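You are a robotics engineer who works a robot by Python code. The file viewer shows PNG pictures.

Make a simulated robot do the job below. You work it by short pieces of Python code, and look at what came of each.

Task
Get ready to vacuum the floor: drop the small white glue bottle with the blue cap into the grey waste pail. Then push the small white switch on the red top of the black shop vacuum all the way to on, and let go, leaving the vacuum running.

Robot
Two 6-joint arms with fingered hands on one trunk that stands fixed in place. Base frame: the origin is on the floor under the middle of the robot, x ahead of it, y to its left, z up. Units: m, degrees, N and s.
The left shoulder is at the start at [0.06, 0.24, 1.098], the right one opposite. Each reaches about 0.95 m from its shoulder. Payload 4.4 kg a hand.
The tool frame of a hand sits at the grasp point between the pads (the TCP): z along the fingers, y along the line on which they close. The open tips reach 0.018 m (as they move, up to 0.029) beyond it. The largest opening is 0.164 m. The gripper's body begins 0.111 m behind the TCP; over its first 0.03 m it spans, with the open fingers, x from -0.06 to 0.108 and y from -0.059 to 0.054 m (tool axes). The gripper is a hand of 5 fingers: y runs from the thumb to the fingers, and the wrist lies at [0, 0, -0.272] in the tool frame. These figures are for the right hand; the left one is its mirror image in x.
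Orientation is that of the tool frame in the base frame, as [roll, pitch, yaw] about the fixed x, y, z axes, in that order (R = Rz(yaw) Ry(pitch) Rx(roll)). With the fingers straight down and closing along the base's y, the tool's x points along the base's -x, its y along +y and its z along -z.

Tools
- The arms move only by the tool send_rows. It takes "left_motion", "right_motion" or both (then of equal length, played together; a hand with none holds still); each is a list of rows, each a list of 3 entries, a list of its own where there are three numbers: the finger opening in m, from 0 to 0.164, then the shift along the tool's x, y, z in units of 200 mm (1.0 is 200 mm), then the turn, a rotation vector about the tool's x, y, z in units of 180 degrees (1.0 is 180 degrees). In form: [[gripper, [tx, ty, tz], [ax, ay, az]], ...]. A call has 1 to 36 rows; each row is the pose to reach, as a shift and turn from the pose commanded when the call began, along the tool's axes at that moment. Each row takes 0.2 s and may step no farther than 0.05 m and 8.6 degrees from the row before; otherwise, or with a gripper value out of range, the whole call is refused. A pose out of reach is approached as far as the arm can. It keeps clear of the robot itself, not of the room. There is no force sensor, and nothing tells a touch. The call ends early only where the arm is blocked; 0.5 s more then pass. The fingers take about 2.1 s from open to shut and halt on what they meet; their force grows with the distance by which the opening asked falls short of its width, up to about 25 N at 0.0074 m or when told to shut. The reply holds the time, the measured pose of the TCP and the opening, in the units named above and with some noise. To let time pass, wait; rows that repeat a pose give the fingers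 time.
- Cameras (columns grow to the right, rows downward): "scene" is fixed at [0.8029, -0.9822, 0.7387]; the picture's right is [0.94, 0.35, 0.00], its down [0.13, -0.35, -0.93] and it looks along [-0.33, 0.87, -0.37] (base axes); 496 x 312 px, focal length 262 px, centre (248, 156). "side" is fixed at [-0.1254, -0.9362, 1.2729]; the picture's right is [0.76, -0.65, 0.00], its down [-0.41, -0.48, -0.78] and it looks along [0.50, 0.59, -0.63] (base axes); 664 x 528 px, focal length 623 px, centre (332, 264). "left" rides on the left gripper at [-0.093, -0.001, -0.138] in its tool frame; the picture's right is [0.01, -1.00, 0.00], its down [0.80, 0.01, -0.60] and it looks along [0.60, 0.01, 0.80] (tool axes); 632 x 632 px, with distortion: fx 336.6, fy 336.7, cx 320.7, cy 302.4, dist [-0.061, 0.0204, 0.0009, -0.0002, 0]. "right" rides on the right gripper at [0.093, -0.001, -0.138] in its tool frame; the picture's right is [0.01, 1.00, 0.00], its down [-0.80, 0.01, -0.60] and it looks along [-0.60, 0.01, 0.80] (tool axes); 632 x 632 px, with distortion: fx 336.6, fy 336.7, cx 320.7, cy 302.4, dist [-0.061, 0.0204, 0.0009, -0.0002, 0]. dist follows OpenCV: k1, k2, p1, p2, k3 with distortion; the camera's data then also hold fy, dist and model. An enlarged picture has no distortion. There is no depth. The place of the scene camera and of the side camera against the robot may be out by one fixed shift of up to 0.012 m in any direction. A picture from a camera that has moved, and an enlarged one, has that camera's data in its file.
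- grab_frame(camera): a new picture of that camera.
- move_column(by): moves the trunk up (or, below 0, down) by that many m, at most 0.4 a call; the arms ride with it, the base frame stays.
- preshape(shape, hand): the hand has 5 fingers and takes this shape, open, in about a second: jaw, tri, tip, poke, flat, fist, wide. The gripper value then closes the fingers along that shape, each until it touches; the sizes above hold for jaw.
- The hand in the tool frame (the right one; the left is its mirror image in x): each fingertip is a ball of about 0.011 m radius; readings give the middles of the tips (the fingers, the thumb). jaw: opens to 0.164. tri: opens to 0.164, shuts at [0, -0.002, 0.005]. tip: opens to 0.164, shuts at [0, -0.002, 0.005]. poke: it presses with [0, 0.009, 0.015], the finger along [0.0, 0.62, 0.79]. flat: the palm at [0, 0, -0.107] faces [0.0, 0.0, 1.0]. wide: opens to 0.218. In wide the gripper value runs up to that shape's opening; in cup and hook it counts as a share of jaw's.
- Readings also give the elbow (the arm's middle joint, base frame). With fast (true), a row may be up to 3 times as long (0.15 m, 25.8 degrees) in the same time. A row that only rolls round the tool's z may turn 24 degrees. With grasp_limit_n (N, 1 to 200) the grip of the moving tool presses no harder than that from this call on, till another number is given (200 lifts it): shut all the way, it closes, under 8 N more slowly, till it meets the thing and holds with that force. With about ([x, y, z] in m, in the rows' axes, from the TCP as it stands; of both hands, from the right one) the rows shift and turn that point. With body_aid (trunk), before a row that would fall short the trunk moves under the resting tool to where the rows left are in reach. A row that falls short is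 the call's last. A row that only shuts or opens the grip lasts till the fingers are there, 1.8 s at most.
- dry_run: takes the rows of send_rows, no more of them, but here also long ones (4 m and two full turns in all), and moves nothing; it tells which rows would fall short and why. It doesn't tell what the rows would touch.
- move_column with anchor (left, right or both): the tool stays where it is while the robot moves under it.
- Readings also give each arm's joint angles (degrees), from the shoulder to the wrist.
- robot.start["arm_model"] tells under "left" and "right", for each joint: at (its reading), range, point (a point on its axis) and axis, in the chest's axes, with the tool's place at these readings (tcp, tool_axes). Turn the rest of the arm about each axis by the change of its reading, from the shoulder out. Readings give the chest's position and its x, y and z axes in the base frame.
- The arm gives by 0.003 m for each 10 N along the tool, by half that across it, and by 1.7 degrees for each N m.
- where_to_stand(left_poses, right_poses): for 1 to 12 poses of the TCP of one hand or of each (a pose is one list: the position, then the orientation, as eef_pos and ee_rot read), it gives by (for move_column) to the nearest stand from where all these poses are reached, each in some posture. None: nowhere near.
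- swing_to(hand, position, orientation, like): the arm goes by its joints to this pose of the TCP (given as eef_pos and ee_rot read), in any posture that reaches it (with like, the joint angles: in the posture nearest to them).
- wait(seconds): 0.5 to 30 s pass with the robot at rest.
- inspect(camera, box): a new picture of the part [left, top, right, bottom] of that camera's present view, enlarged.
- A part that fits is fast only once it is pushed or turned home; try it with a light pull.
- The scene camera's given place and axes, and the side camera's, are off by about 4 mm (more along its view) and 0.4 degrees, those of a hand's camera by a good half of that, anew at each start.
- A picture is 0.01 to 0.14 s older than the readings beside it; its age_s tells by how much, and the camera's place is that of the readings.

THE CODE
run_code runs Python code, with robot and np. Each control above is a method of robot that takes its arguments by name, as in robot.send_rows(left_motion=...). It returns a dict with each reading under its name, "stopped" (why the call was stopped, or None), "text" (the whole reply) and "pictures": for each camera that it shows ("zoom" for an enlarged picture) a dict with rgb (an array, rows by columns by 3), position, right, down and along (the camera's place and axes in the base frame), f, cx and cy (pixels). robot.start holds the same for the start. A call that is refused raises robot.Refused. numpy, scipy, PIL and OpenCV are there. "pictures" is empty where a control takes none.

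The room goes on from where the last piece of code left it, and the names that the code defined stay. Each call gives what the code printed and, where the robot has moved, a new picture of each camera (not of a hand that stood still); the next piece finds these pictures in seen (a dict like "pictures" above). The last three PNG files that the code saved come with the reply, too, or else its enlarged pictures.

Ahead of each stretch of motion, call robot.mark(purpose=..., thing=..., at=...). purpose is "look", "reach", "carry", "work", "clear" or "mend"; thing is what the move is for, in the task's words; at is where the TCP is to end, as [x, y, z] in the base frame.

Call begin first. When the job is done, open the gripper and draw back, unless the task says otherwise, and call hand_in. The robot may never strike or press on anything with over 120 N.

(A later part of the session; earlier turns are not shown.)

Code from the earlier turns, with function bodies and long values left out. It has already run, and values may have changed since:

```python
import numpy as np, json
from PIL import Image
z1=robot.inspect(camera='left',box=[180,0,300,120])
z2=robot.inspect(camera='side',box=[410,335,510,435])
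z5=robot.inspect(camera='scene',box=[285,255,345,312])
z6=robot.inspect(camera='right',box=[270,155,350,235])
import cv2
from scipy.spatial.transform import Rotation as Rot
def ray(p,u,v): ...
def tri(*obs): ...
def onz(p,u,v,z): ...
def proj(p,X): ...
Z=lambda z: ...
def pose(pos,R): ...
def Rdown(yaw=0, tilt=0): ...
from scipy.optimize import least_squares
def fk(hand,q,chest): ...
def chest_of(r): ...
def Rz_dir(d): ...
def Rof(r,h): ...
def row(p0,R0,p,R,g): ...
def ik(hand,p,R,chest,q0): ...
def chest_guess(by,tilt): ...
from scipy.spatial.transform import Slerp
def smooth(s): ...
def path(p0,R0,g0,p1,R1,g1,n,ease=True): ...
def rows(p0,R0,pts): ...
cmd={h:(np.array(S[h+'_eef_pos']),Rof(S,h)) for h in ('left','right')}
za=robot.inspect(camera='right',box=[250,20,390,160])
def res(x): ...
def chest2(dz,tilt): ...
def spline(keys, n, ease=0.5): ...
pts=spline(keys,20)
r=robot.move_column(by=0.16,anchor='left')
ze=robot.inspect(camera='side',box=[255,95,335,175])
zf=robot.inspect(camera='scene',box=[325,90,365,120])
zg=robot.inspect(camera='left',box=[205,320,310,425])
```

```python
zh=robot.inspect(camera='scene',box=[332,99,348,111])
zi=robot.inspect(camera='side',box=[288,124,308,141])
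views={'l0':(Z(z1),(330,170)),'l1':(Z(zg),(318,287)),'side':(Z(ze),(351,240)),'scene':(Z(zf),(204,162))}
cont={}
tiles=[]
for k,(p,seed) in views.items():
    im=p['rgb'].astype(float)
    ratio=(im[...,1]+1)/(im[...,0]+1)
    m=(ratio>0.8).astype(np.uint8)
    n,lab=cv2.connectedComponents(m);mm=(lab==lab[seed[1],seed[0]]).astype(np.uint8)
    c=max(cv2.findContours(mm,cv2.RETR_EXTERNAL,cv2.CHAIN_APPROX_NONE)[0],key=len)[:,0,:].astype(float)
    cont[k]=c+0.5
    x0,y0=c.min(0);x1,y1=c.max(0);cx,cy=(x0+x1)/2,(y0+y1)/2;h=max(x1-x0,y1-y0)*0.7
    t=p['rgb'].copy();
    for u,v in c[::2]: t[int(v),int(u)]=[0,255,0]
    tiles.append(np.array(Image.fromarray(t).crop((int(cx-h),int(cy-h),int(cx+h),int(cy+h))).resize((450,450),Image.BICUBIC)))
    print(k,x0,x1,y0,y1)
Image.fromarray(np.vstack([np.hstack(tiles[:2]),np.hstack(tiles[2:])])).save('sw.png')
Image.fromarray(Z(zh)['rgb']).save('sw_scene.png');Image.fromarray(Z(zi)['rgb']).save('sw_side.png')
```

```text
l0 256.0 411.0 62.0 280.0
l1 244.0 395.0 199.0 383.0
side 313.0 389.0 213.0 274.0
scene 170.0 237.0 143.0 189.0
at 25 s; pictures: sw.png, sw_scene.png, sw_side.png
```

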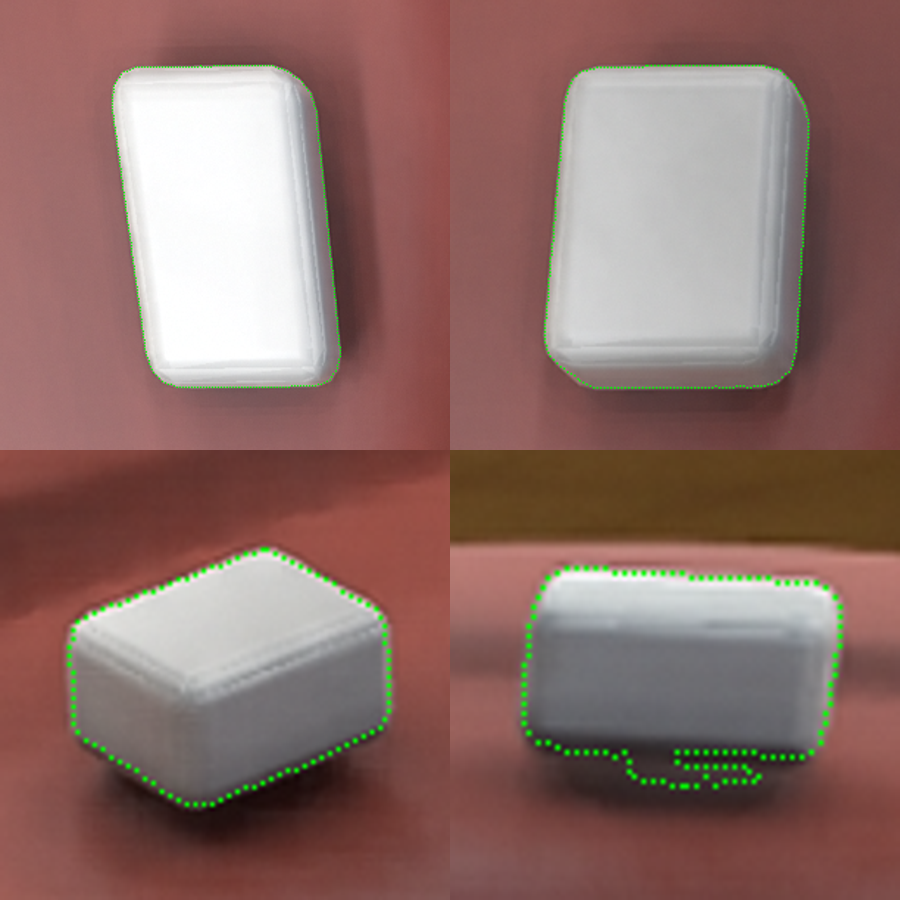

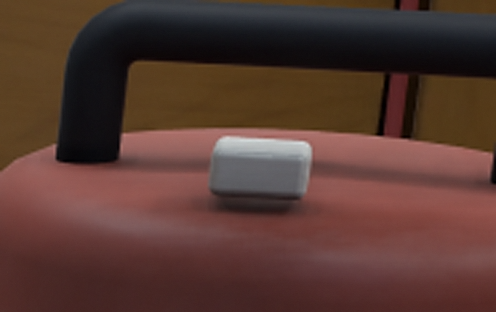

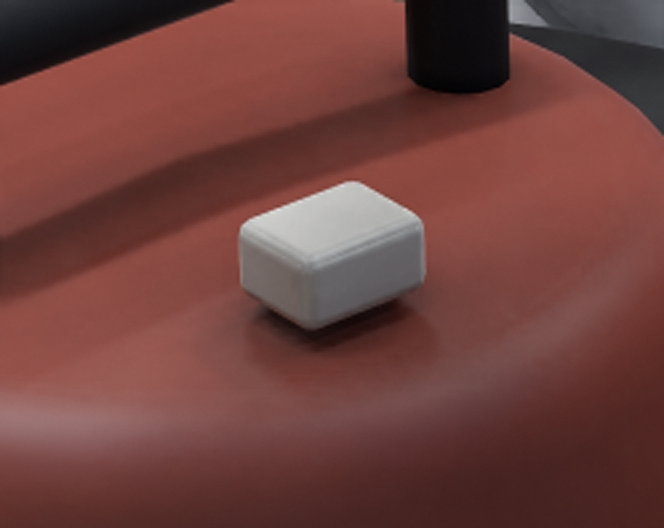

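```python
cont['scene']=cont['scene'][cont['scene'][:,1]<=184]
angs=np.radians(np.arange(0,360,5));D=np.c_[np.cos(angs),np.sin(angs)]
sup={k:(c@D.T).max(0) for k,c in cont.items()}
import itertools
SG=np.array(list(itertools.product([-1,1],repeat=3)))
def res(x):
    c,h,rr,e=x[:3],x[3:6],x[6],x[7:10];R=Rot.from_euler('xyz',e,degrees=True).as_matrix();out=[]
    for i,(k,(p,_)) in enumerate(views.items()):
        V=c+(SG*(h-rr))@R.T;uv=np.array([proj(p,v) for v in V]);dep=(c-p['position'])@p['along']
        off=x[10+2*i:12+2*i]*p['f']/dep
        n=np.hypot(1,(D@((proj(p,c)-[p['cx'],p['cy']])/p['f'])))
        s=((uv+off)@D.T).max(0)+rr*p['f']/dep*n
        out+=list((s-sup[k])/1.0)
        out+=list(x[10+2*i:12+2*i]/(0.002 if k[0]=='l' else 0.009))
    return out
s=least_squares(res,[0.771,0.259,0.505,0.015,0.011,0.007,0.002,0,0,0]+[0]*8,x_scale=[.01]*7+[5]*3+[.01]*8)
print(s.x[:10],s.x[10:],np.std(s.fun))
# handle posts & switch in the same cameras
for name,o in [('near post',[(Z(ze),169,258),(Z(zf),92,157)]),('far post',[(Z(ze),404,169),(Z(zf),376,175)]),('switch top',[(Z(ze),351,231),(Z(zf),205,149)])]:
    print(name,tri(*o))
zj=robot.inspect(camera='left',box=[130,260,350,480])
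```

```text
[ 0.7654  0.2576  0.5183  0.0129  0.01    0.0067  0.0031  0.7789 -0.6425
 -0.0008] [-0.0007 -0.0012 -0.0009  0.0031  0.0087  0.0069  0.0136  0.0071] 0.3828170285286718
near post (array([0.7277, 0.3145, 0.4982]), [0.0034, 0.0034])
far post (array([0.8483, 0.3136, 0.4987]), [0.0032, 0.0032])
switch top (array([0.777 , 0.2577, 0.5154]), [0.0031, 0.0031])
at 25 s; pictures: 169_zoom.png
```

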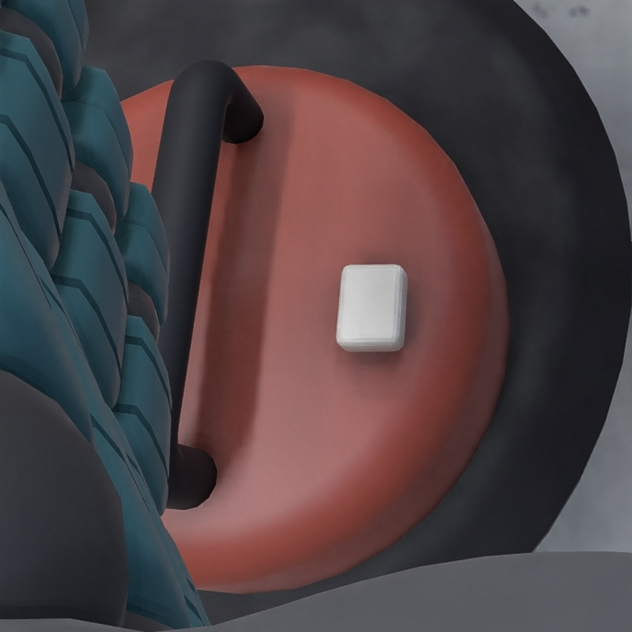

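```python
robot.mark(purpose='reach',thing='small white switch on the shop vacuum',at=[0.735,0.258,0.55])
r=robot.preshape(shape='poke',hand='left');print(r['text']);st=r
zk=robot.inspect(camera='scene',box=[285,20,385,120])
zl=robot.inspect(camera='side',box=[230,20,370,160])
```

```text
time_s: 26.3
left_eef_pos: [0.769, 0.2009, 0.6649]
left_ee_rot: [179.8, 61.0, -179.9]
left_grip_width: 0.0
left_shape: poke
left_fingertips: [[-0.0432, 0.0141, -0.0241], [-0.0137, 0.0133, -0.0248], [0.0138, 0.014, -0.0237], [0.0427, 0.0136, -0.0237], [0.0, 0.0053, 0.0014]]
left_joint angles: [39.7, 9.2, 0.0, 109.8, -2.7, -73.1, 102.7]
left_elbow: [0.2736, 0.2696, 0.5997]
right_eef_pos: [0.4663, -0.2872, 0.3552]
right_ee_rot: [179.8, 8.1, 176.7]
right_grip_width: 0.0789
right_shape: jaw
right_fingertips: [[0.0429, 0.051, 0.0074], [0.0141, 0.0507, 0.0069], [-0.0138, 0.0511, 0.0067], [-0.0436, 0.0512, 0.0071], [0.0002, -0.0542, 0.0027]]
right_joint angles: [11.7, 14.2, 0.0, 110.8, 12.5, -98.5, -78.5]
right_elbow: [0.1042, -0.3283, 0.5622]
trunk travel left (down, up): [-0.164, 0.577]
chest position: [0.0711, -0.0008, 0.9107]
chest axes: [[0.9661, 0.0001, -0.2582], [0.0, 1.0, 0.0005], [0.2582, -0.0005, 0.9661]]
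at 26 s; pictures: scene, left, side, 171_zoom.png, 172_zoom.png
```

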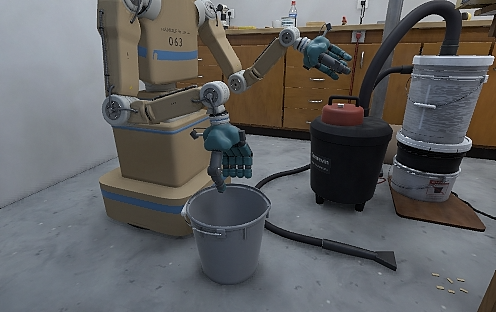

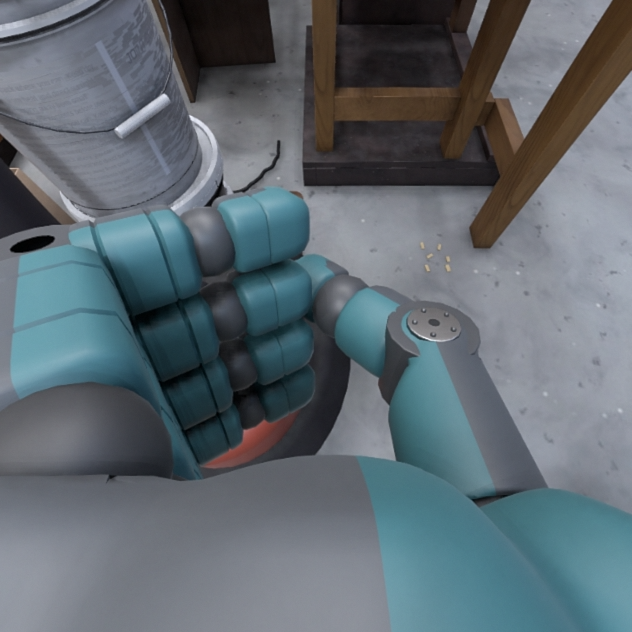

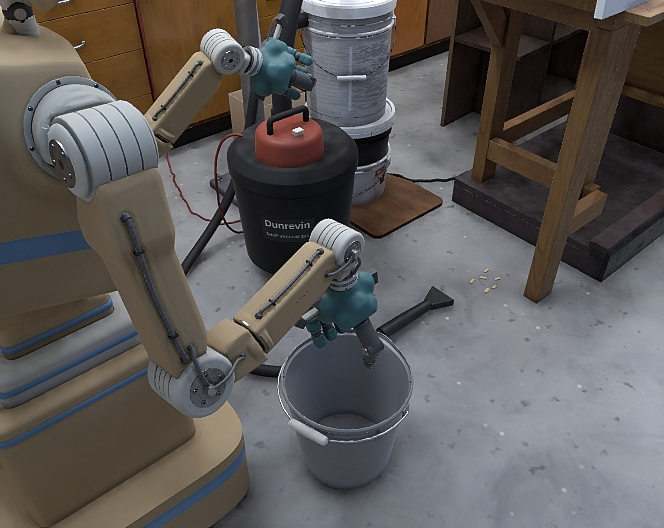

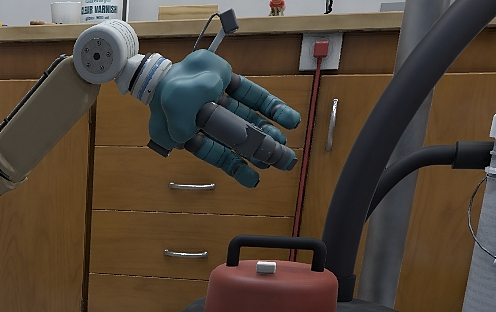

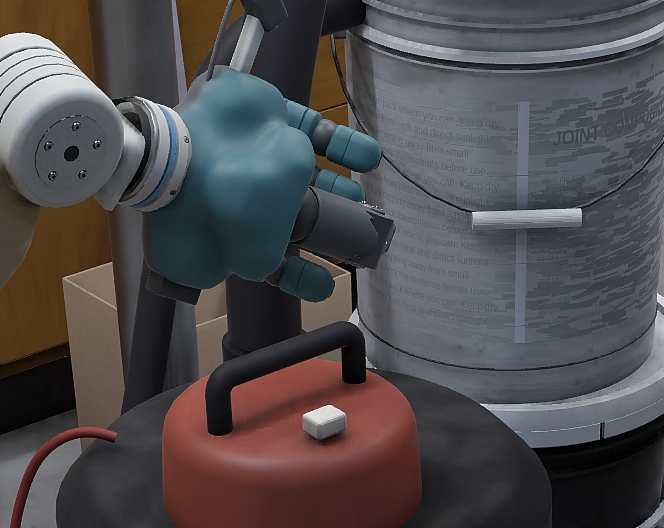

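```python
pl=seen['left'];pT=np.array(st['left_eef_pos']);RT=Rof(st,'left')
def on_tool_x(u,v,x):
    o,d=ray(pl,u,v);o=RT.T@(o-pT);d=RT.T@d
    return o+d*(x-o[0])/d[0]
for n,(u,v,x) in dict(tip=(285,225,-.043),dj=(208,240,-.043),mid=(150,258,-.043),pj=(40,270,-.043),ttip=(315,272,0),tj=(343,305,0),tj2=(430,345,0),tb=(480,470,0)).items(): print(n,on_tool_x(u,v,x))
pk=Z(zk)
for n,X in dict(ball=[0,0.0053,0.0014],press=[0,0.009,0.015],f1=[-0.0432,0.0141,-0.0241],f4=[0.0427,0.0136,-0.0237]).items(): print(n,proj(pk,pT+RT@X),proj(Z(zl),pT+RT@X),proj(pl,pT+RT@X))
zm=robot.inspect(camera='scene',box=[322,48,362,83])
im=Z(zm)['rgb'].copy()
for X in ([0,0.0053,0.0014],[0,0.009,0.015],[-0.0432,0.0141,-0.0241],[0.0427,0.0136,-0.0237]):
    u,v=proj(Z(zm),pT+RT@X);rad=0.011*Z(zm)['f']/((pT-Z(zm)['position'])@Z(zm)['along'])
    cv2.circle(im,(int(u),int(v)),int(rad) if X[2]!=0.015 else 2,(255,255,0),1)
Image.fromarray(im).resize((992,624),Image.BICUBIC).save('a.png')
zn=robot.inspect(camera='left',box=[240,170,460,390])
Image.fromarray(Z(zn)['rgb']).save('b.png')
```

```text
tip [-0.043   0.0115 -0.0252]
dj [-0.043   0.0363 -0.0362]
mid [-0.043   0.0513 -0.0478]
pj [-0.043   0.0828 -0.0538]
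ttip [0.     0.0022 0.0123]
tj [ 0.     -0.0109 -0.0163]
tj2 [ 0.     -0.0436 -0.0427]
tb [ 0.     -0.045  -0.0926]
ball [272.5703 157.9805] [358.2948 230.6043] [308.4298 283.7021]
press [281.5381 163.2808] [369.2276 233.7899] [302.1522 269.4954]
f1 [276.8958 116.95  ] [345.9107 150.5572] [278.0135 223.3627]
f4 [236.8857 176.4031] [299.4588 281.7838] [293.7614 380.3537]
at 26 s; pictures: a.png, b.png
```

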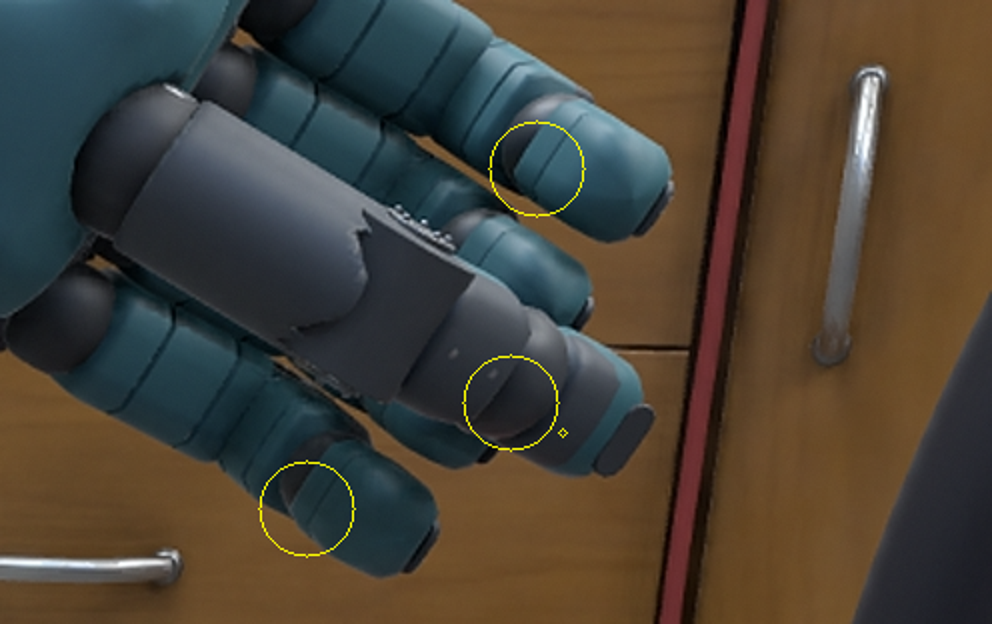

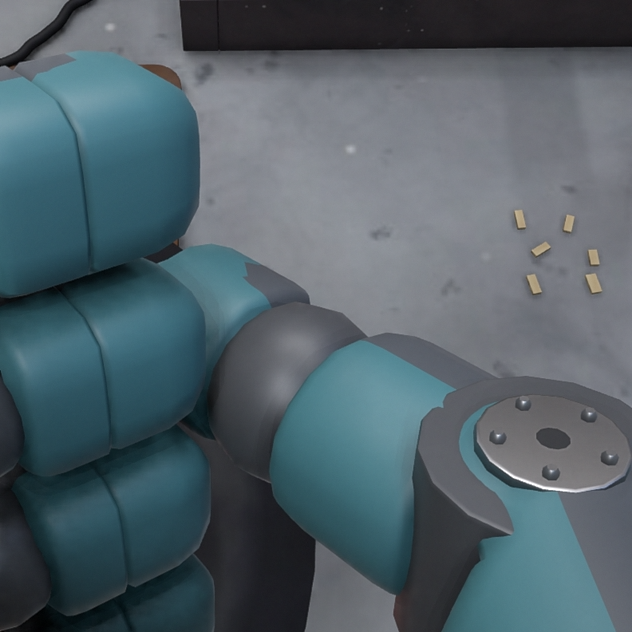

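```python
zo=robot.inspect(camera='side',box=[420,240,560,320])
zp=robot.inspect(camera='scene',box=[370,240,480,305])
zq=robot.inspect(camera='left',box=[400,180,520,300])
zr=robot.inspect(camera='right',box=[325,350,425,450])
def up(z,name,k=1.5):
    im=Image.fromarray(Z(z)['rgb']);im.resize((int(im.width*k),int(im.height*k)),Image.BICUBIC).save(name)
up(zo,'a.png',1);up(zp,'b.png',2);up(zq,'c.png',1)
def chips(p):
    im=p['rgb'].astype(float);m=((im[...,0]-im[...,2]>14)&(im[...,0]>im[...,1])&(im[...,1]-im[...,2]>8)).astype(np.uint8)
    n,lab,stt,cen=cv2.connectedComponentsWithStats(m)
    return [(round(cen[i][0]+.5,1),round(cen[i][1]+.5,1),stt[i,4]) for i in range(1,n) if 12<stt[i,4]<1500]
for n,z in dict(side=zo,scene=zp,left=zq,right=zr).items():
    print(n)
    for u,v,a in chips(Z(z)): print('  ',u,v,a,onz(Z(z),u,v,0.004))
```

```text
side
   661.1 137.8 18 [ 1.4936 -0.1946  0.004 ]
   639.5 203.4 15 [ 1.4204 -0.2266  0.004 ]
   314.1 219.3 297 [ 1.2396 -0.0944  0.004 ]
   636.8 230.0 340 [ 1.3949 -0.2417  0.004 ]
   630.3 214.5 13 [ 1.4055 -0.2294  0.004 ]
   300.3 253.0 289 [ 1.2048 -0.1106  0.004 ]
   366.2 257.6 290 [ 1.2343 -0.1419  0.004 ]
   637.2 257.7 18 [ 1.3705 -0.2584  0.004 ]
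   246.6 269.4 332 [ 1.1648 -0.0983  0.004 ]
   605.4 295.1 176 [ 1.3225 -0.2667  0.004 ]
   351.0 297.5 289 [ 1.1945 -0.1606  0.004 ]
   616.7 295.2 41 [ 1.328  -0.2716  0.004 ]
   316.7 313.3 407 [ 1.1652 -0.1559  0.004 ]
   598.2 313.1 43 [ 1.3039 -0.2741  0.004 ]
scene
   296.0 165.9 259 [ 1.1765 -0.0898  0.004 ]
   361.6 192.6 248 [ 1.2165 -0.1022  0.004 ]
   409.3 189.2 266 [ 1.2518 -0.0855  0.004 ]
   316.6 223.8 361 [ 1.1762 -0.1478  0.004 ]
   423.3 236.6 263 [ 1.2462 -0.1334  0.004 ]
   366.3 240.7 269 [ 1.206  -0.1523  0.004 ]
   494.9 309.2 14 [ 1.2709 -0.187   0.004 ]
left
   115.2 350.6 535 [ 1.2319 -0.0839  0.004 ]
   202.1 358.4 479 [ 1.2263 -0.1318  0.004 ]
   152.4 403.7 489 [ 1.1969 -0.1     0.004 ]
   246.5 418.5 508 [ 1.1869 -0.1504  0.004 ]
   246.4 465.1 734 [ 1.1574 -0.1457  0.004 ]
   140.1 466.4 629 [ 1.1571 -0.088   0.004 ]
right
   513.1 229.5 600 [ 1.1535 -0.0896  0.004 ]
   378.7 232.7 700 [ 1.1536 -0.1469  0.004 ]
   362.3 267.6 485 [ 1.1824 -0.1515  0.004 ]
   474.4 278.2 498 [ 1.1936 -0.1012  0.004 ]
   396.6 311.6 468 [ 1.2217 -0.1328  0.004 ]
   499.7 315.5 490 [ 1.2273 -0.0858  0.004 ]
at 26 s; pictures: a.png, b.png, c.png
```

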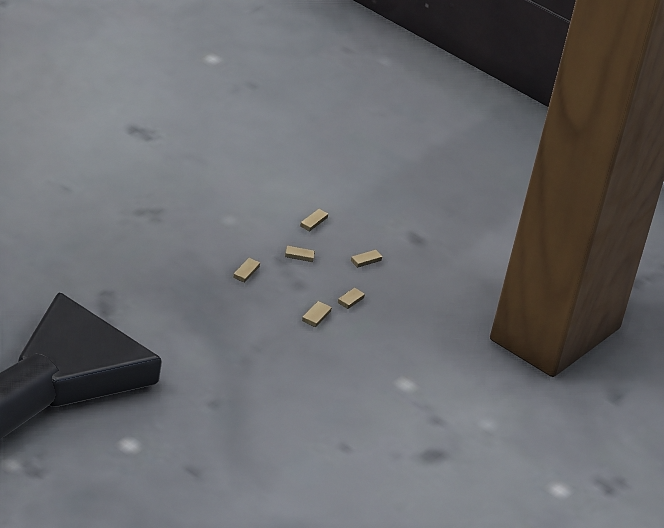

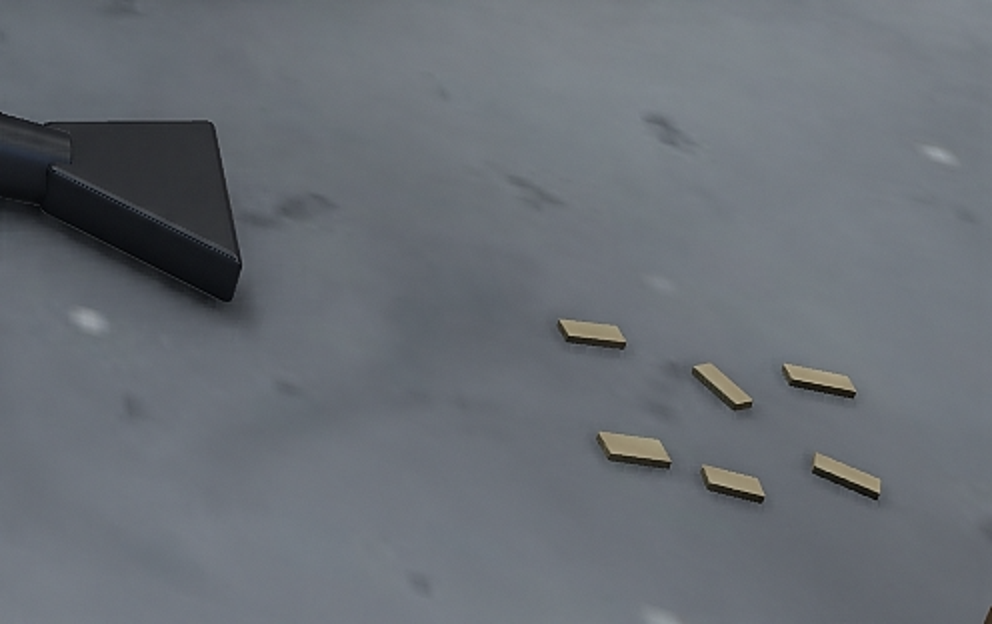

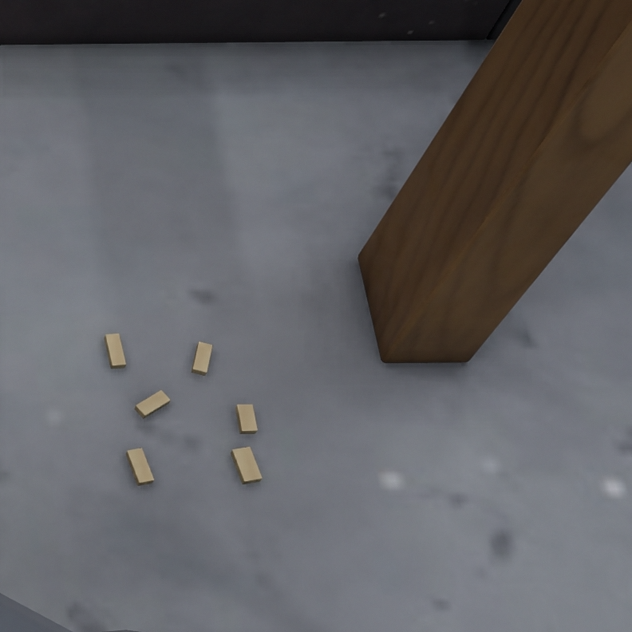

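```python
obs=[] # (point, cam, shot, pic, u, v, sigma_px)
ch={'A':dict(side=(314.1,219.3),scene=(409.3,189.2),left=(115.2,350.6),right=(499.7,315.5)),
'B':dict(side=(300.3,253.0),scene=(361.6,192.6),left=(152.4,403.7),right=(474.4,278.2)),
'C':dict(side=(366.2,257.6),scene=(423.3,236.6),left=(202.1,358.4),right=(396.6,311.6)),
'D':dict(side=(246.6,269.4),scene=(296.0,165.9),left=(140.1,466.4),right=(513.1,229.5)),
'E':dict(side=(351.0,297.5),scene=(366.3,240.7),left=(246.5,418.5),right=(362.3,267.6)),
'F':dict(side=(316.7,313.3),scene=(316.6,223.8),left=(246.4,465.1),right=(378.7,232.7))}
zz=dict(side=zo,scene=zp,left=zq,right=zr)
for n,d in ch.items():
    for c,uv in d.items(): obs.append((n,c,c+'_now',Z(zz[c]),*uv,2.0))
for n,L in dict(tip=[('side',z2,386,115),('scene',z5,250,57),('right',z6,293,487),('right',za,311,581)],cap=[('side',z2,378,155),('scene',z5,245,97),('right',z6,297,449),('right',za,313,500)]).items():
    for i,(c,z,u,v) in enumerate(L): obs.append((n,c,c+str(i),Z(z),u,v,2.5))
x=s.x
for i,(k,(p,_)) in enumerate(views.items()):
    c=x[:3];dep=(c-p['position'])@p['along'];uv=proj(p,c)+x[10+2*i:12+2*i]*p['f']/dep
    cam='left' if k[0]=='l' else k
    obs.append(('sw',cam,k,p,*uv,1.0))
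obs+=[('post1','side','s',Z(ze),169,258,2),('post1','scene','s',Z(zf),92,157,2),('post2','side','s',Z(ze),404,169,2),('post2','scene','s',Z(zf),376,175,2),('post2','left','l1',Z(zj),240,119,4),('post1','left','l1',Z(zj),184,476,5)]
fixed={'f1':pT+RT@[-0.0432,0.0141,-0.0241],'f4':pT+RT@[0.0427,0.0136,-0.0237],'th':pT+RT@[0,0.0053,0.0014]}
obs+=[('f1','scene','s',Z(zm),612/2,178/2,5),('f4','scene','s',Z(zm),382/2,520/2,5),('th','scene','s',Z(zm),585/2,415/2,5),('f1','side','s',Z(zl),364,154,4),('f4','side','s',Z(zl),317,285,4)]
names=sorted({o[0] for o in obs}-set(fixed));shots=sorted({o[2] for o in obs if o[1] in('left','right')});cams=['scene','side','left','right']
X0={n:tri(*[(o[3],o[4],o[5]) for o in obs if o[0]==n])[0] for n in names}
def corr(p,c,x,shot=None):
    i=cams.index(c);d=x[6*i:6*i+6].copy();A=np.c_[p['right'],p['down'],p['along']]
    if shot in shots and c in('left','right'): j=27+6*shots.index(shot);d=d+x[j:j+6]
    pos=p['position']+A@d[:3]+(x[24:27] if i<2 else 0);A2=A@Rot.from_rotvec(np.radians(d[3:])).as_matrix()
    q=dict(p);q.update(position=pos,right=A2[:,0],down=A2[:,1],along=A2[:,2]);return q
nb=27+6*len(shots)
def resba(x):
    Pn={n:x[nb+3*i:nb+3*i+3] for i,n in enumerate(names)};Pn.update(fixed);out=[]
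    for n,c,sh,p,u,v,sg in obs: out+=list((proj(corr(p,c,x,sh),Pn[n])-[u,v])/sg)
    for i in range(4): out+=list(x[6*i:6*i+6]/(np.array([.003,.003,.005,.3,.3,.3])*(1 if i<2 else .55)))
    out+=list(x[24:27]/0.006)
    for j in range(len(shots)): out+=list(x[27+6*j:33+6*j]/np.array([.0007]*3+[.08]*3))
    for n in ch: out.append((Pn[n][2]-0.004)/0.001)
    out+=list((Pn['tip'][:2]-Pn['cap'][:2])/0.0005);out.append((Pn['post1'][2]-Pn['post2'][2])/0.0005)
    return out
ba=least_squares(resba,np.r_[np.zeros(nb),np.concatenate([X0[n] for n in names])],x_scale='jac')
C=np.linalg.inv(ba.jac.T@ba.jac);print('cost',ba.cost*2,len(ba.fun)-len(ba.x))
for i,n in enumerate(names): print(n,ba.x[nb+3*i:nb+3*i+3],np.sqrt(np.diag(C)[nb+3*i:nb+3*i+3]))
print(ba.x[:24].reshape(4,6),ba.x[24:27])
```

```text
cost 17.269511748290938 70
A [ 1.2324 -0.0836  0.004 ] [0.0025 0.002  0.0008]
B [ 1.1976 -0.0997  0.0041] [0.0024 0.002  0.0007]
C [ 1.227  -0.1312  0.004 ] [0.0025 0.002  0.0007]
D [ 1.1576 -0.0877  0.004 ] [0.0023 0.002  0.0007]
E [ 1.1873 -0.1499  0.0039] [0.0024 0.002  0.0007]
F [ 1.1579 -0.1453  0.004 ] [0.0023 0.002  0.0007]
cap [ 0.7649 -0.3768  0.1494] [0.0019 0.0017 0.0022]
post1 [0.7132 0.3146 0.5027] [0.0012 0.0019 0.0012]
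post2 [0.8333 0.314  0.5028] [0.0013 0.002  0.0012]
sw [0.763  0.2589 0.5135] [0.001  0.0015 0.0011]
tip [ 0.7649 -0.3769  0.1769] [0.0019 0.0017 0.002 ]
[[-0.0018 -0.0003 -0.0001  0.1703 -0.3915  0.2002]
 [-0.0008 -0.0003  0.0026  0.1277 -0.1378  0.0981]
 [-0.0003  0.001   0.0033  0.0247  0.0345 -0.066 ]
 [-0.0002 -0.0003 -0.0027 -0.0628 -0.0322 -0.0589]] [-0.0068  0.0029 -0.0003]
at 26 s; pictures: none, as the robot has not moved
```

```python
BALL=np.array([0,0.0053,0.0014])
sph=[]
def cap_(a,b,ra,rb,n=5):
    for s_ in np.linspace(0,1,n): sph.append((np.array(a)*(1-s_)+np.array(b)*s_,ra*(1-s_)+rb*s_))
for x_ in (-0.043,-0.014,0.014,0.043):
    cap_([x_,0.011,-0.023],[x_,0.040,-0.033],0.0135,0.013);cap_([x_,0.040,-0.033],[x_,0.072,-0.05],0.013,0.015);cap_([x_,0.072,-0.05],[x_,0.055,-0.11],0.015,0.016)
nf=len(sph)
cap_([0,-0.011,-0.016],[0,-0.04,-0.043],0.013,0.02);cap_([0,-0.04,-0.043],[0,-0.042,-0.1],0.02,0.018)
SP=np.array([a for a,b in sph]);SR=np.array([b for a,b in sph])
def dseg(P_,a,b):
    a=np.array(a);b=np.array(b);t=np.clip((P_-a)@(b-a)/((b-a)@(b-a)),0,1);return np.linalg.norm(P_-a-t[:,None]*(b-a),axis=1)
def clear(ball,R):
    W=ball+(SP-BALL)@R.T
    dh=np.minimum.reduce([dseg(W,[0.7132,0.3143,0.50],[0.7132,0.3143,0.545]),dseg(W,[0.8333,0.3143,0.50],[0.8333,0.3143,0.545]),dseg(W,[0.7132,0.3143,0.545],[0.8333,0.3143,0.545])])-0.009-SR
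    rr=np.hypot(W[:,0]-0.7733,W[:,1]-0.3143);dr=np.hypot(np.maximum(rr-0.078,0),np.maximum(W[:,2]-0.483,0))-0.02-SR
    c=np.array([max(0.763,ball[0]+0.026),0.259,0.5135]);db=np.linalg.norm(np.maximum(np.abs(W-c)-[0.013,0.01,0.007],0),axis=1)-SR
    return dh.min(),dr.min(),db.min()
def RB(t,lean,yaw):
    R0=np.c_[[0,1,0],[1,0,0],[0,0,-1.]]
    return Rot.from_euler('x',lean,degrees=True).as_matrix()@Rot.from_euler('y',-t,degrees=True).as_matrix()@Rot.from_euler('z',yaw,degrees=True).as_matrix()@R0
c3=chest_of(st);out=[]
for t in (10,20,30):
  for lean in (10,15,20,25,30):
    for yaw in (0,-15,-30):
        R=RB(t,lean,yaw);cl=np.min([clear(np.array([x_,0.258,0.519]),R) for x_ in (0.725,0.74,0.762)],axis=0)
        q,e,a=ik('left',np.array([0.76,0.258,0.519])-R@BALL,R,c3,[45,10,0,60,0,-60,20])
        out.append((cl.min(),t,lean,yaw,cl,q.round(0),round(e,3)))
for o in sorted(out,key=lambda o:-o[0])[:18]: print(*o)
```

```text
0.014055653178169128 20 20 -30 [0.0158 0.0141 0.0154] [ 56.   9.   0.  72. -12. -95. -25.] 0.0
0.01346228294988141 20 25 -15 [0.0138 0.0135 0.0144] [ 57.   7.   0.  71. -19. -95. -11.] 0.0
0.013267283340314467 10 20 -30 [0.0136 0.0172 0.0133] [  65.   11.    0.   58.   -9. -100.  -24.] 0.0
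0.01314600560684995 10 25 -30 [0.0174 0.0142 0.0131] [ 66.   8.   0.  56. -16. -99. -24.] 0.0
0.012332050092044996 20 30 0 [0.0133 0.0123 0.0123] [ 57.   4.   0.  69. -26. -94.   3.] 0.0
0.01220805550243116 10 25 -15 [0.0124 0.0149 0.0122] [ 66.   8.   0.  56. -16. -99.  -9.] 0.0
0.011752043603712839 20 15 -30 [0.0118 0.0162 0.0153] [ 56.  12.   0.  74.  -5. -96. -24.] 0.0
0.01164588915514222 10 30 -15 [0.0166 0.0116 0.0119] [ 67.   6.   0.  53. -22. -98.  -8.] 0.0
0.011305207146047576 30 25 -15 [0.0144 0.0113 0.0165] [ 49.   5.   0.  82. -21. -87. -13.] 0.0
0.011059772389242115 20 25 -30 [0.0197 0.0111 0.0152] [ 57.   7.   0.  71. -19. -95. -26.] 0.0
0.01105648892428296 10 30 -30 [0.0213 0.0111 0.0128] [ 67.   6.   0.  53. -22. -98. -23.] 0.0
0.010982967559703776 30 15 -30 [0.011  0.0128 0.0174] [ 48.  11.   0.  84.  -7. -88. -25.] 0.0
0.010446573942261806 30 20 -30 [0.0131 0.0104 0.0174] [ 48.   8.   0.  83. -14. -88. -27.] 0.0
0.010193180840021502 20 30 -15 [0.018  0.0102 0.0141] [ 57.   4.   0.  69. -26. -94. -12.] 0.0
0.010083253257831477 30 20 -15 [0.0101 0.0112 0.0167] [ 48.   8.   0.  83. -14. -88. -12.] 0.0
0.010013868688706165 10 30 0 [0.0134 0.0126 0.01  ] [ 67.   6.   0.  53. -22. -98.   7.] 0.0
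0.00976216739052836 10 15 -30 [0.0098 0.0193 0.0132] [  65.   13.    0.   59.   -2. -100.  -23.] 0.0
0.009469380033610598 20 20 -15 [0.0095 0.0147 0.0147] [ 56.   9.   0.  73. -12. -95. -10.] 0.0
at 26 s; pictures: none, as the robot has not moved
```

```python
RP=RB(20,21,-25)
cmd['left']=(np.array([0.7695,0.2005,0.6648]),Rof(st,'left'))
tcp=lambda b,R=RP: np.array(b)-R@BALL
bPre=np.array([0.722,0.258,0.523])
sl=Slerp([0,1],Rot.from_matrix([cmd['left'][1],RP]))
print(np.degrees(Rot.from_matrix(cmd['left'][1].T@RP).magnitude()))
keys=[(*cmd['left'],0.0),([0.735,0.225,0.615],sl(0.6).as_matrix(),0.0),(tcp([0.716,0.25,0.56]),sl(0.97).as_matrix(),0.0),(tcp(bPre),RP,0.0)]
pts=spline(keys,20,ease=0.35)
q=st['left_joint angles']
for p,R,_ in pts:
    q,e,a=ik('left',p,R,c3,q);print(p,np.round(clear(p+R@BALL,R),3),q.round(0),round(e,3))
print(robot.dry_run(left_motion=rows(*cmd['left'],pts))['text'])
```

```text
133.57649831920355
[0.7676 0.2013 0.6631] [0.093 0.125 0.121] [ 41.  10.   0. 108.  -0. -74.  98.] 0.0
[0.7654 0.2023 0.661 ] [0.096 0.125 0.12 ] [ 41.  12.   0. 108.   3. -76.  94.] 0.0
[0.763  0.2036 0.6583] [0.098 0.124 0.119] [ 42.  14.   0. 107.   6. -78.  88.] 0.0
[0.7603 0.2052 0.6551] [0.098 0.124 0.118] [ 43.  15.   0. 107.   8. -81.  83.] 0.0
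[0.7574 0.2071 0.6512] [0.098 0.123 0.117] [ 44.  16.   0. 106.  11. -83.  77.] 0.0
[0.7543 0.2093 0.6469] [0.095 0.123 0.116] [ 45.  17.   0. 105.  13. -86.  70.] 0.0
[0.751  0.2117 0.6419] [0.091 0.123 0.115] [ 46.  18.   0. 104.  14. -89.  63.] 0.0
[0.7476 0.2143 0.6365] [0.088 0.122 0.113] [ 48.  18.   0. 102.  15. -92.  56.] 0.0
[0.7441 0.2172 0.6307] [0.085 0.122 0.111] [ 49.  18.   0. 101.  14. -95.  49.] 0.0
[0.7405 0.2202 0.6246] [0.082 0.12  0.109] [ 50.  18.   0.  99.  14. -98.  41.] 0.0
[0.7369 0.2234 0.6183] [0.08  0.114 0.102] [  51.   17.    0.   97.   12. -100.   34.] 0.0
[0.7331 0.2265 0.612 ] [0.077 0.108 0.096] [  52.   17.    0.   96.   10. -102.   26.] 0.0
[0.7285 0.2298 0.6065] [0.075 0.103 0.092] [  53.   15.    0.   94.    7. -105.   18.] 0.0
[0.7237 0.2332 0.601 ] [0.074 0.098 0.088] [  53.   14.    0.   93.    4. -106.   11.] 0.0
[0.7191 0.2368 0.5949] [0.071 0.092 0.085] [  54.   13.    0.   92.   -0. -108.    3.] 0.0
[0.7153 0.2407 0.5874] [0.066 0.085 0.08 ] [  54.   11.    0.   91.   -4. -108.   -4.] 0.0
[0.7127 0.2449 0.5785] [0.06  0.077 0.074] [  53.   10.    0.   90.   -8. -108.  -10.] 0.0
[0.7113 0.2493 0.568 ] [0.052 0.067 0.067] [  53.    9.    0.   89.  -11. -107.  -16.] 0.0
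[0.7117 0.254  0.5537] [0.04  0.052 0.054] [  52.    8.    0.   87.  -14. -105.  -21.] 0.0
[0.717  0.2602 0.5235] [0.016 0.021 0.027] [  51.    7.    0.   83.  -15. -101.  -22.] 0.0
every row is in reach
left fingertips at the last pose, as now bent (base frame): [[0.703, 0.211, 0.528], [0.715, 0.234, 0.541], [0.726, 0.257, 0.554], [0.738, 0.28, 0.567], [0.722, 0.259, 0.524]]
at 26 s; pictures: scene, side
```

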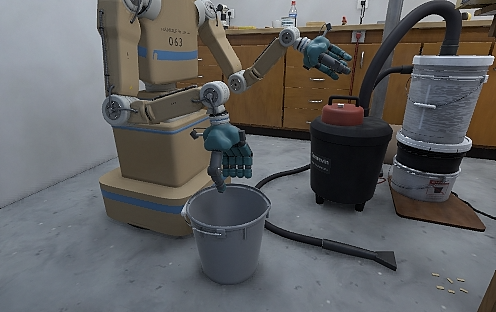

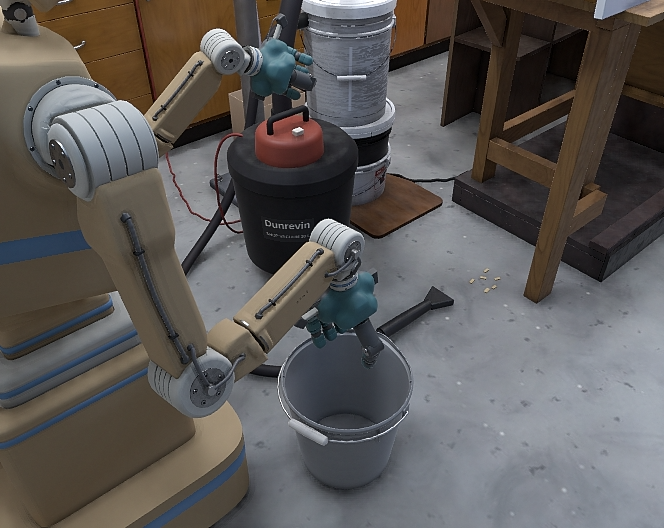

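```python
N=22
w=np.array([.4,.8]+[1]*16+[.7,.35,0,0]);sr=np.cumsum(w)/w.sum()
B0=cmd['left'][0];B3=tcp(bPre);B1=B0+[-0.03,0.02,-0.03];B2=B3+[-0.015,-0.012,0.09]
pts=[]
for i in range(N):
    u=(i+1)/N;u=0.25*u+0.75*smooth(u)
    p=(1-u)**3*B0+3*(1-u)**2*u*B1+3*(1-u)*u*u*B2+u**3*B3
    pts.append((p,sl(min(1,sr[i])).as_matrix(),0.0))
cl=np.array([clear(p+R@BALL,R) for p,R,_ in pts]);print(cl.min(1).round(3),np.diff(sr).max()*133.6)
d=robot.dry_run(left_motion=rows(*cmd['left'],pts));print(d['text'])
if 'every row' in d['text'] and cl.min()>0.012:
    robot.mark(purpose='reach',thing='small white switch on the shop vacuum',at=[float(v) for v in B3])
    r=robot.send_rows(left_motion=rows(*cmd['left'],pts));print(r['text']);st=r
    cmd['left']=(B3,RP);print(B3,Rot.from_matrix(RP).as_euler('xyz',degrees=True))
    y1=robot.inspect(camera='scene',box=[315,80,375,120])
    y2=robot.inspect(camera='side',box=[255,85,335,165])
    y3=robot.inspect(camera='left',box=[190,150,410,370])
```

```text
[0.092 0.095 0.097 0.098 0.096 0.093 0.089 0.085 0.081 0.077 0.073 0.069
 0.063 0.058 0.052 0.045 0.039 0.034 0.029 0.024 0.019 0.016] 7.320547945205494
every row is in reach
left fingertips at the last pose, as now bent (base frame): [[0.703, 0.211, 0.528], [0.715, 0.234, 0.541], [0.726, 0.257, 0.554], [0.738, 0.28, 0.567], [0.722, 0.259, 0.524]]
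time_s: 31.7
left_eef_pos: [0.7171, 0.2607, 0.5245]
left_ee_rot: [171.0, -27.0, 63.2]
left_grip_width: 0.0
left_shape: poke
left_fingertips: [[-0.0422, 0.0088, -0.0313], [-0.0139, 0.0093, -0.0319], [0.0143, 0.0091, -0.0325], [0.0438, 0.0085, -0.0313], [0.0002, 0.0008, 0.0037]]
left_joint angles: [50.0, 7.6, 0.0, 86.1, -14.8, -102.2, -23.0]
left_elbow: [0.3277, 0.2424, 0.6382]
right_eef_pos: [0.4664, -0.2873, 0.3552]
right_ee_rot: [179.8, 8.1, 176.7]
right_grip_width: 0.0789
right_shape: jaw
right_fingertips: [[0.0429, 0.051, 0.0074], [0.0141, 0.0507, 0.0069], [-0.0138, 0.0511, 0.0067], [-0.0436, 0.0512, 0.0071], [0.0002, -0.0542, 0.0027]]
right_joint angles: [11.7, 14.2, 0.0, 110.9, 12.5, -98.6, -78.5]
right_elbow: [0.1042, -0.3283, 0.5622]
left joints allow a turn about the tool's z of: [150.0, -190.0]
trunk travel left (down, up): [-0.164, 0.577]
chest position: [0.0714, -0.0009, 0.9106]
chest axes: [[0.966, 0.0002, -0.2586], [0.0, 1.0, 0.0007], [0.2586, -0.0007, 0.966]]
[0.717  0.2602 0.5235] [171.0646 -27.37    63.4364]
at 32 s; pictures: scene, left, side, 184_zoom.png, 185_zoom.png, 186_zoom.png
```

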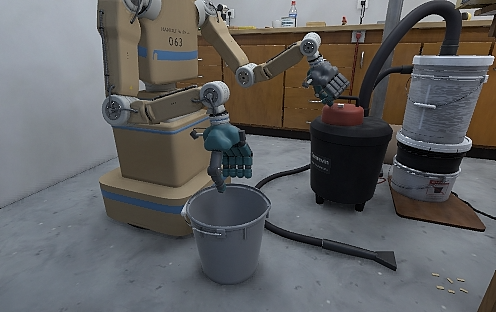

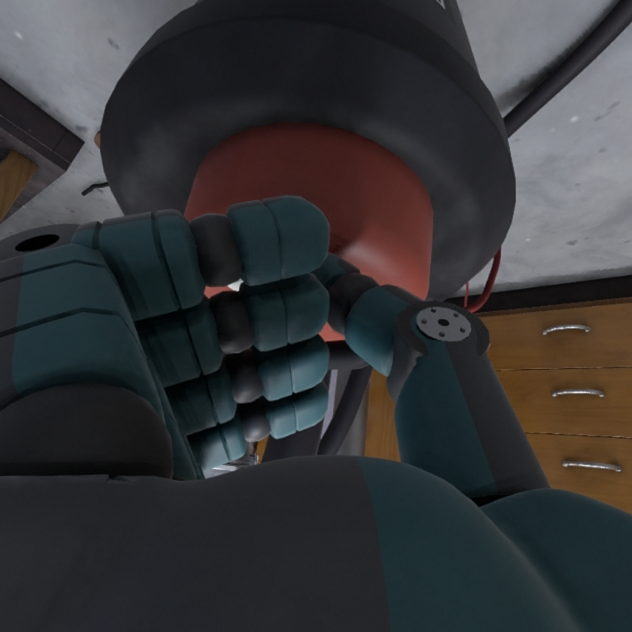

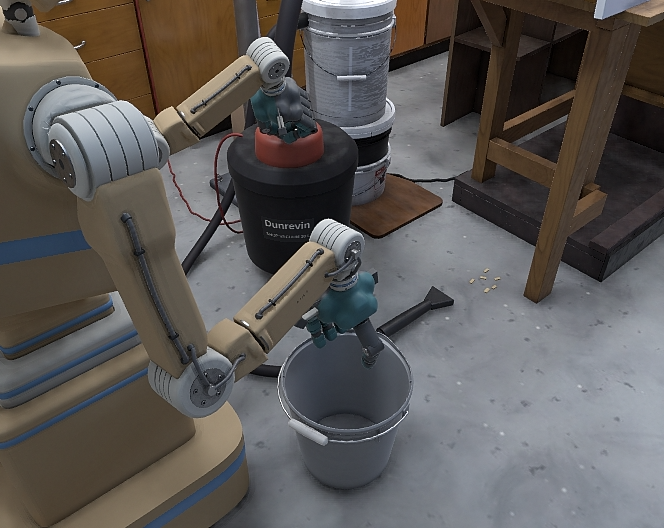

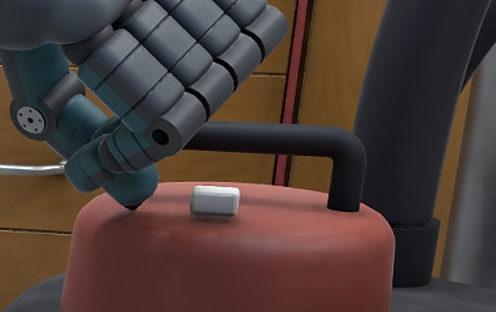

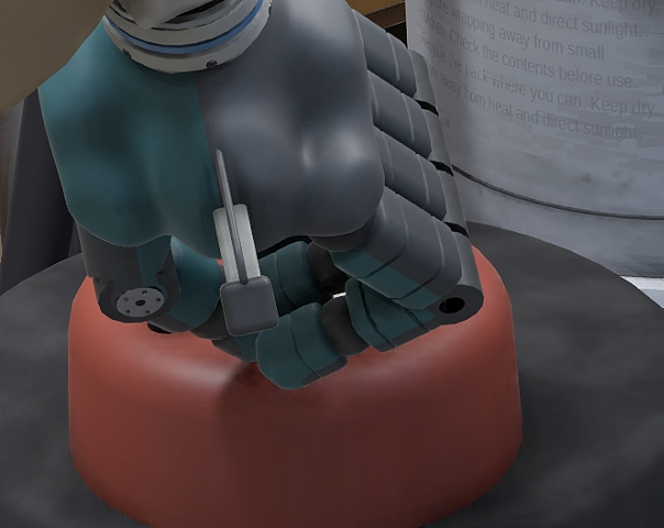

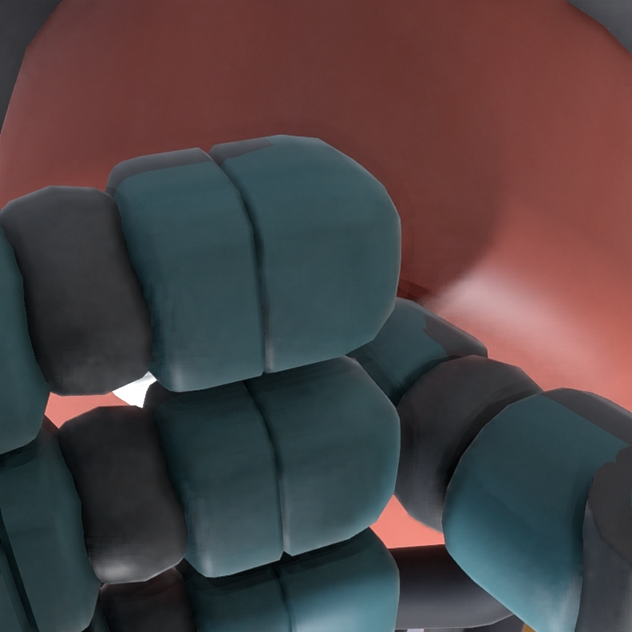

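```python
def ony(p,u,v,y):
    o,d=ray(p,u,v);return o+d*(y-o[1])/d[1]
pc=corr(Z(y1),'scene',ba.x)
pT=np.array(st['left_eef_pos']);RT=Rof(st,'left');ball=pT+RT@st['left_fingertips'][4];print('ball',ball)
print('low',ony(pc,132,210,0.262),'front',ony(pc,159,182,0.259),'endface',ony(pc,150,198,0.26))
print('sw corners',[ony(pc,u,v,0.249) for u,v in [(191,192),(237,195),(190,214),(236,216)]])
im=cv2.resize(pc['rgb'],None,fx=2,fy=2,interpolation=cv2.INTER_CUBIC)
u,v=proj(pc,ball)*2;cv2.circle(im,(int(u),int(v)),int(2*0.011*pc['f']/((ball-pc['position'])@pc['along'])),(255,255,0),1)
for sg in SG:
    u,v=proj(pc,np.array([0.763,0.259,0.5135])+sg*[0.013,0.01,0.007])*2;cv2.circle(im,(int(u),int(v)),2,(0,255,0),-1)
Image.fromarray(im).save('a.png')
pl=corr(Z(y3),'left',ba.x);im=pl['rgb'].copy()
for sg in SG:
    u,v=proj(pl,np.array([0.763,0.259,0.5135])+sg*[0.013,0.01,0.007]);cv2.circle(im,(int(u),int(v)),3,(0,255,0) if sg[2]>0 else (255,0,0),-1)
u,v=proj(pl,ball);cv2.circle(im,(int(u),int(v)),int(0.011*pl['f']/((ball-pl['position'])@pl['along'])),(255,255,0),1)
Image.fromarray(im).save('b.png')
def swpos(p):
    p=corr(p,'scene',ba.x);im=p['rgb'].astype(float)
    m=((im[...,1]+1)/(im[...,0]+1)>0.85)&(im[...,0]>85)&(np.abs(im[...,2]-im[...,0])<25)
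    n,lab,stt,cen=cv2.connectedComponentsWithStats(m.astype(np.uint8))
    tgt=proj(p,[0.77,0.259,0.5135]);i=min([i for i in range(1,n) if stt[i,4]>150],key=lambda i:np.linalg.norm(cen[i]-tgt))
    x0,y0,w_,h_=stt[i,:4]
    return ony(p,x0,y0+h_*0.75,0.249),ony(p,x0+w_,y0+h_*0.25,0.269),ony(p,x0+w_*.6,y0,0.269)
print(swpos(Z(y1)))
```

```text
ball [0.7191 0.2617 0.5214]
low [0.7178 0.262  0.5044] front [0.7311 0.259  0.522 ] endface [0.7271 0.26   0.5123]
sw corners [array([0.7496, 0.249 , 0.5191]), array([0.7744, 0.249 , 0.5189]), array([0.7505, 0.249 , 0.5066]), array([0.7753, 0.249 , 0.5071])]
(array([0.7506, 0.249 , 0.5106]), array([0.7756, 0.269 , 0.5166]), array([0.7645, 0.269 , 0.5199]))
at 32 s; pictures: a.png, b.png
```

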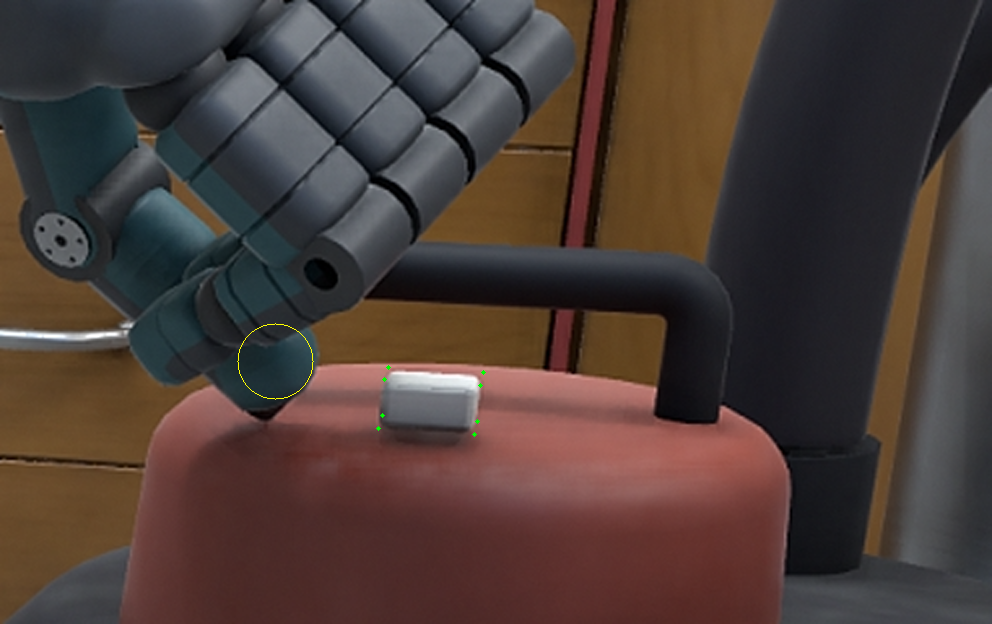

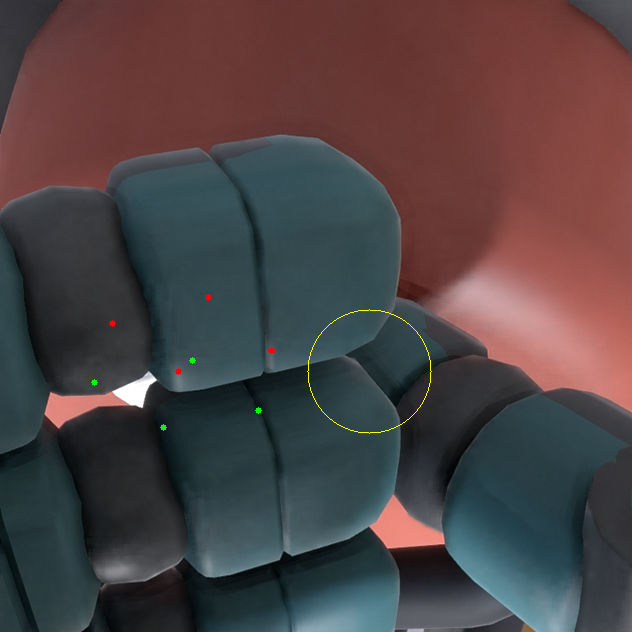

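```python
def lmove(dlist):
    p0,R0=cmd['left'];pts=[(p0+np.array(d),R0,0.0) for d in dlist]
    r=robot.send_rows(left_motion=rows(p0,R0,pts));cmd['left']=(pts[-1][0],R0)
    print('stopped',r['stopped'],'cmd',cmd['left'][0],'meas',r['left_eef_pos'],r['left_ee_rot'],'thumb',r['left_fingertips'][4]);return r
robot.mark(purpose='work',thing='small white switch on the shop vacuum',at=[0.76,0.258,0.523])
st=lmove([[0.007,-0.001,0],[0.014,-0.002,-0.0003],[0.019,-0.002,-0.0005],[0.022,-0.002,-0.0005],[0.024,-0.002,-0.0005]])
y4=robot.inspect(camera='scene',box=[315,80,375,120]);print(swpos(Z(y4)))
up(y4,'a.png',2)
```

```text
stopped None cmd [0.741  0.2582 0.523 ] meas [0.7384, 0.2581, 0.5255] [171.2, -27.0, 63.1] thumb [0.0007, 0.0, 0.0039]
(array([0.7527, 0.249 , 0.5109]), array([0.776 , 0.269 , 0.5171]), array([0.7656, 0.269 , 0.5206]))
at 33 s; pictures: scene, left, side, a.png
```

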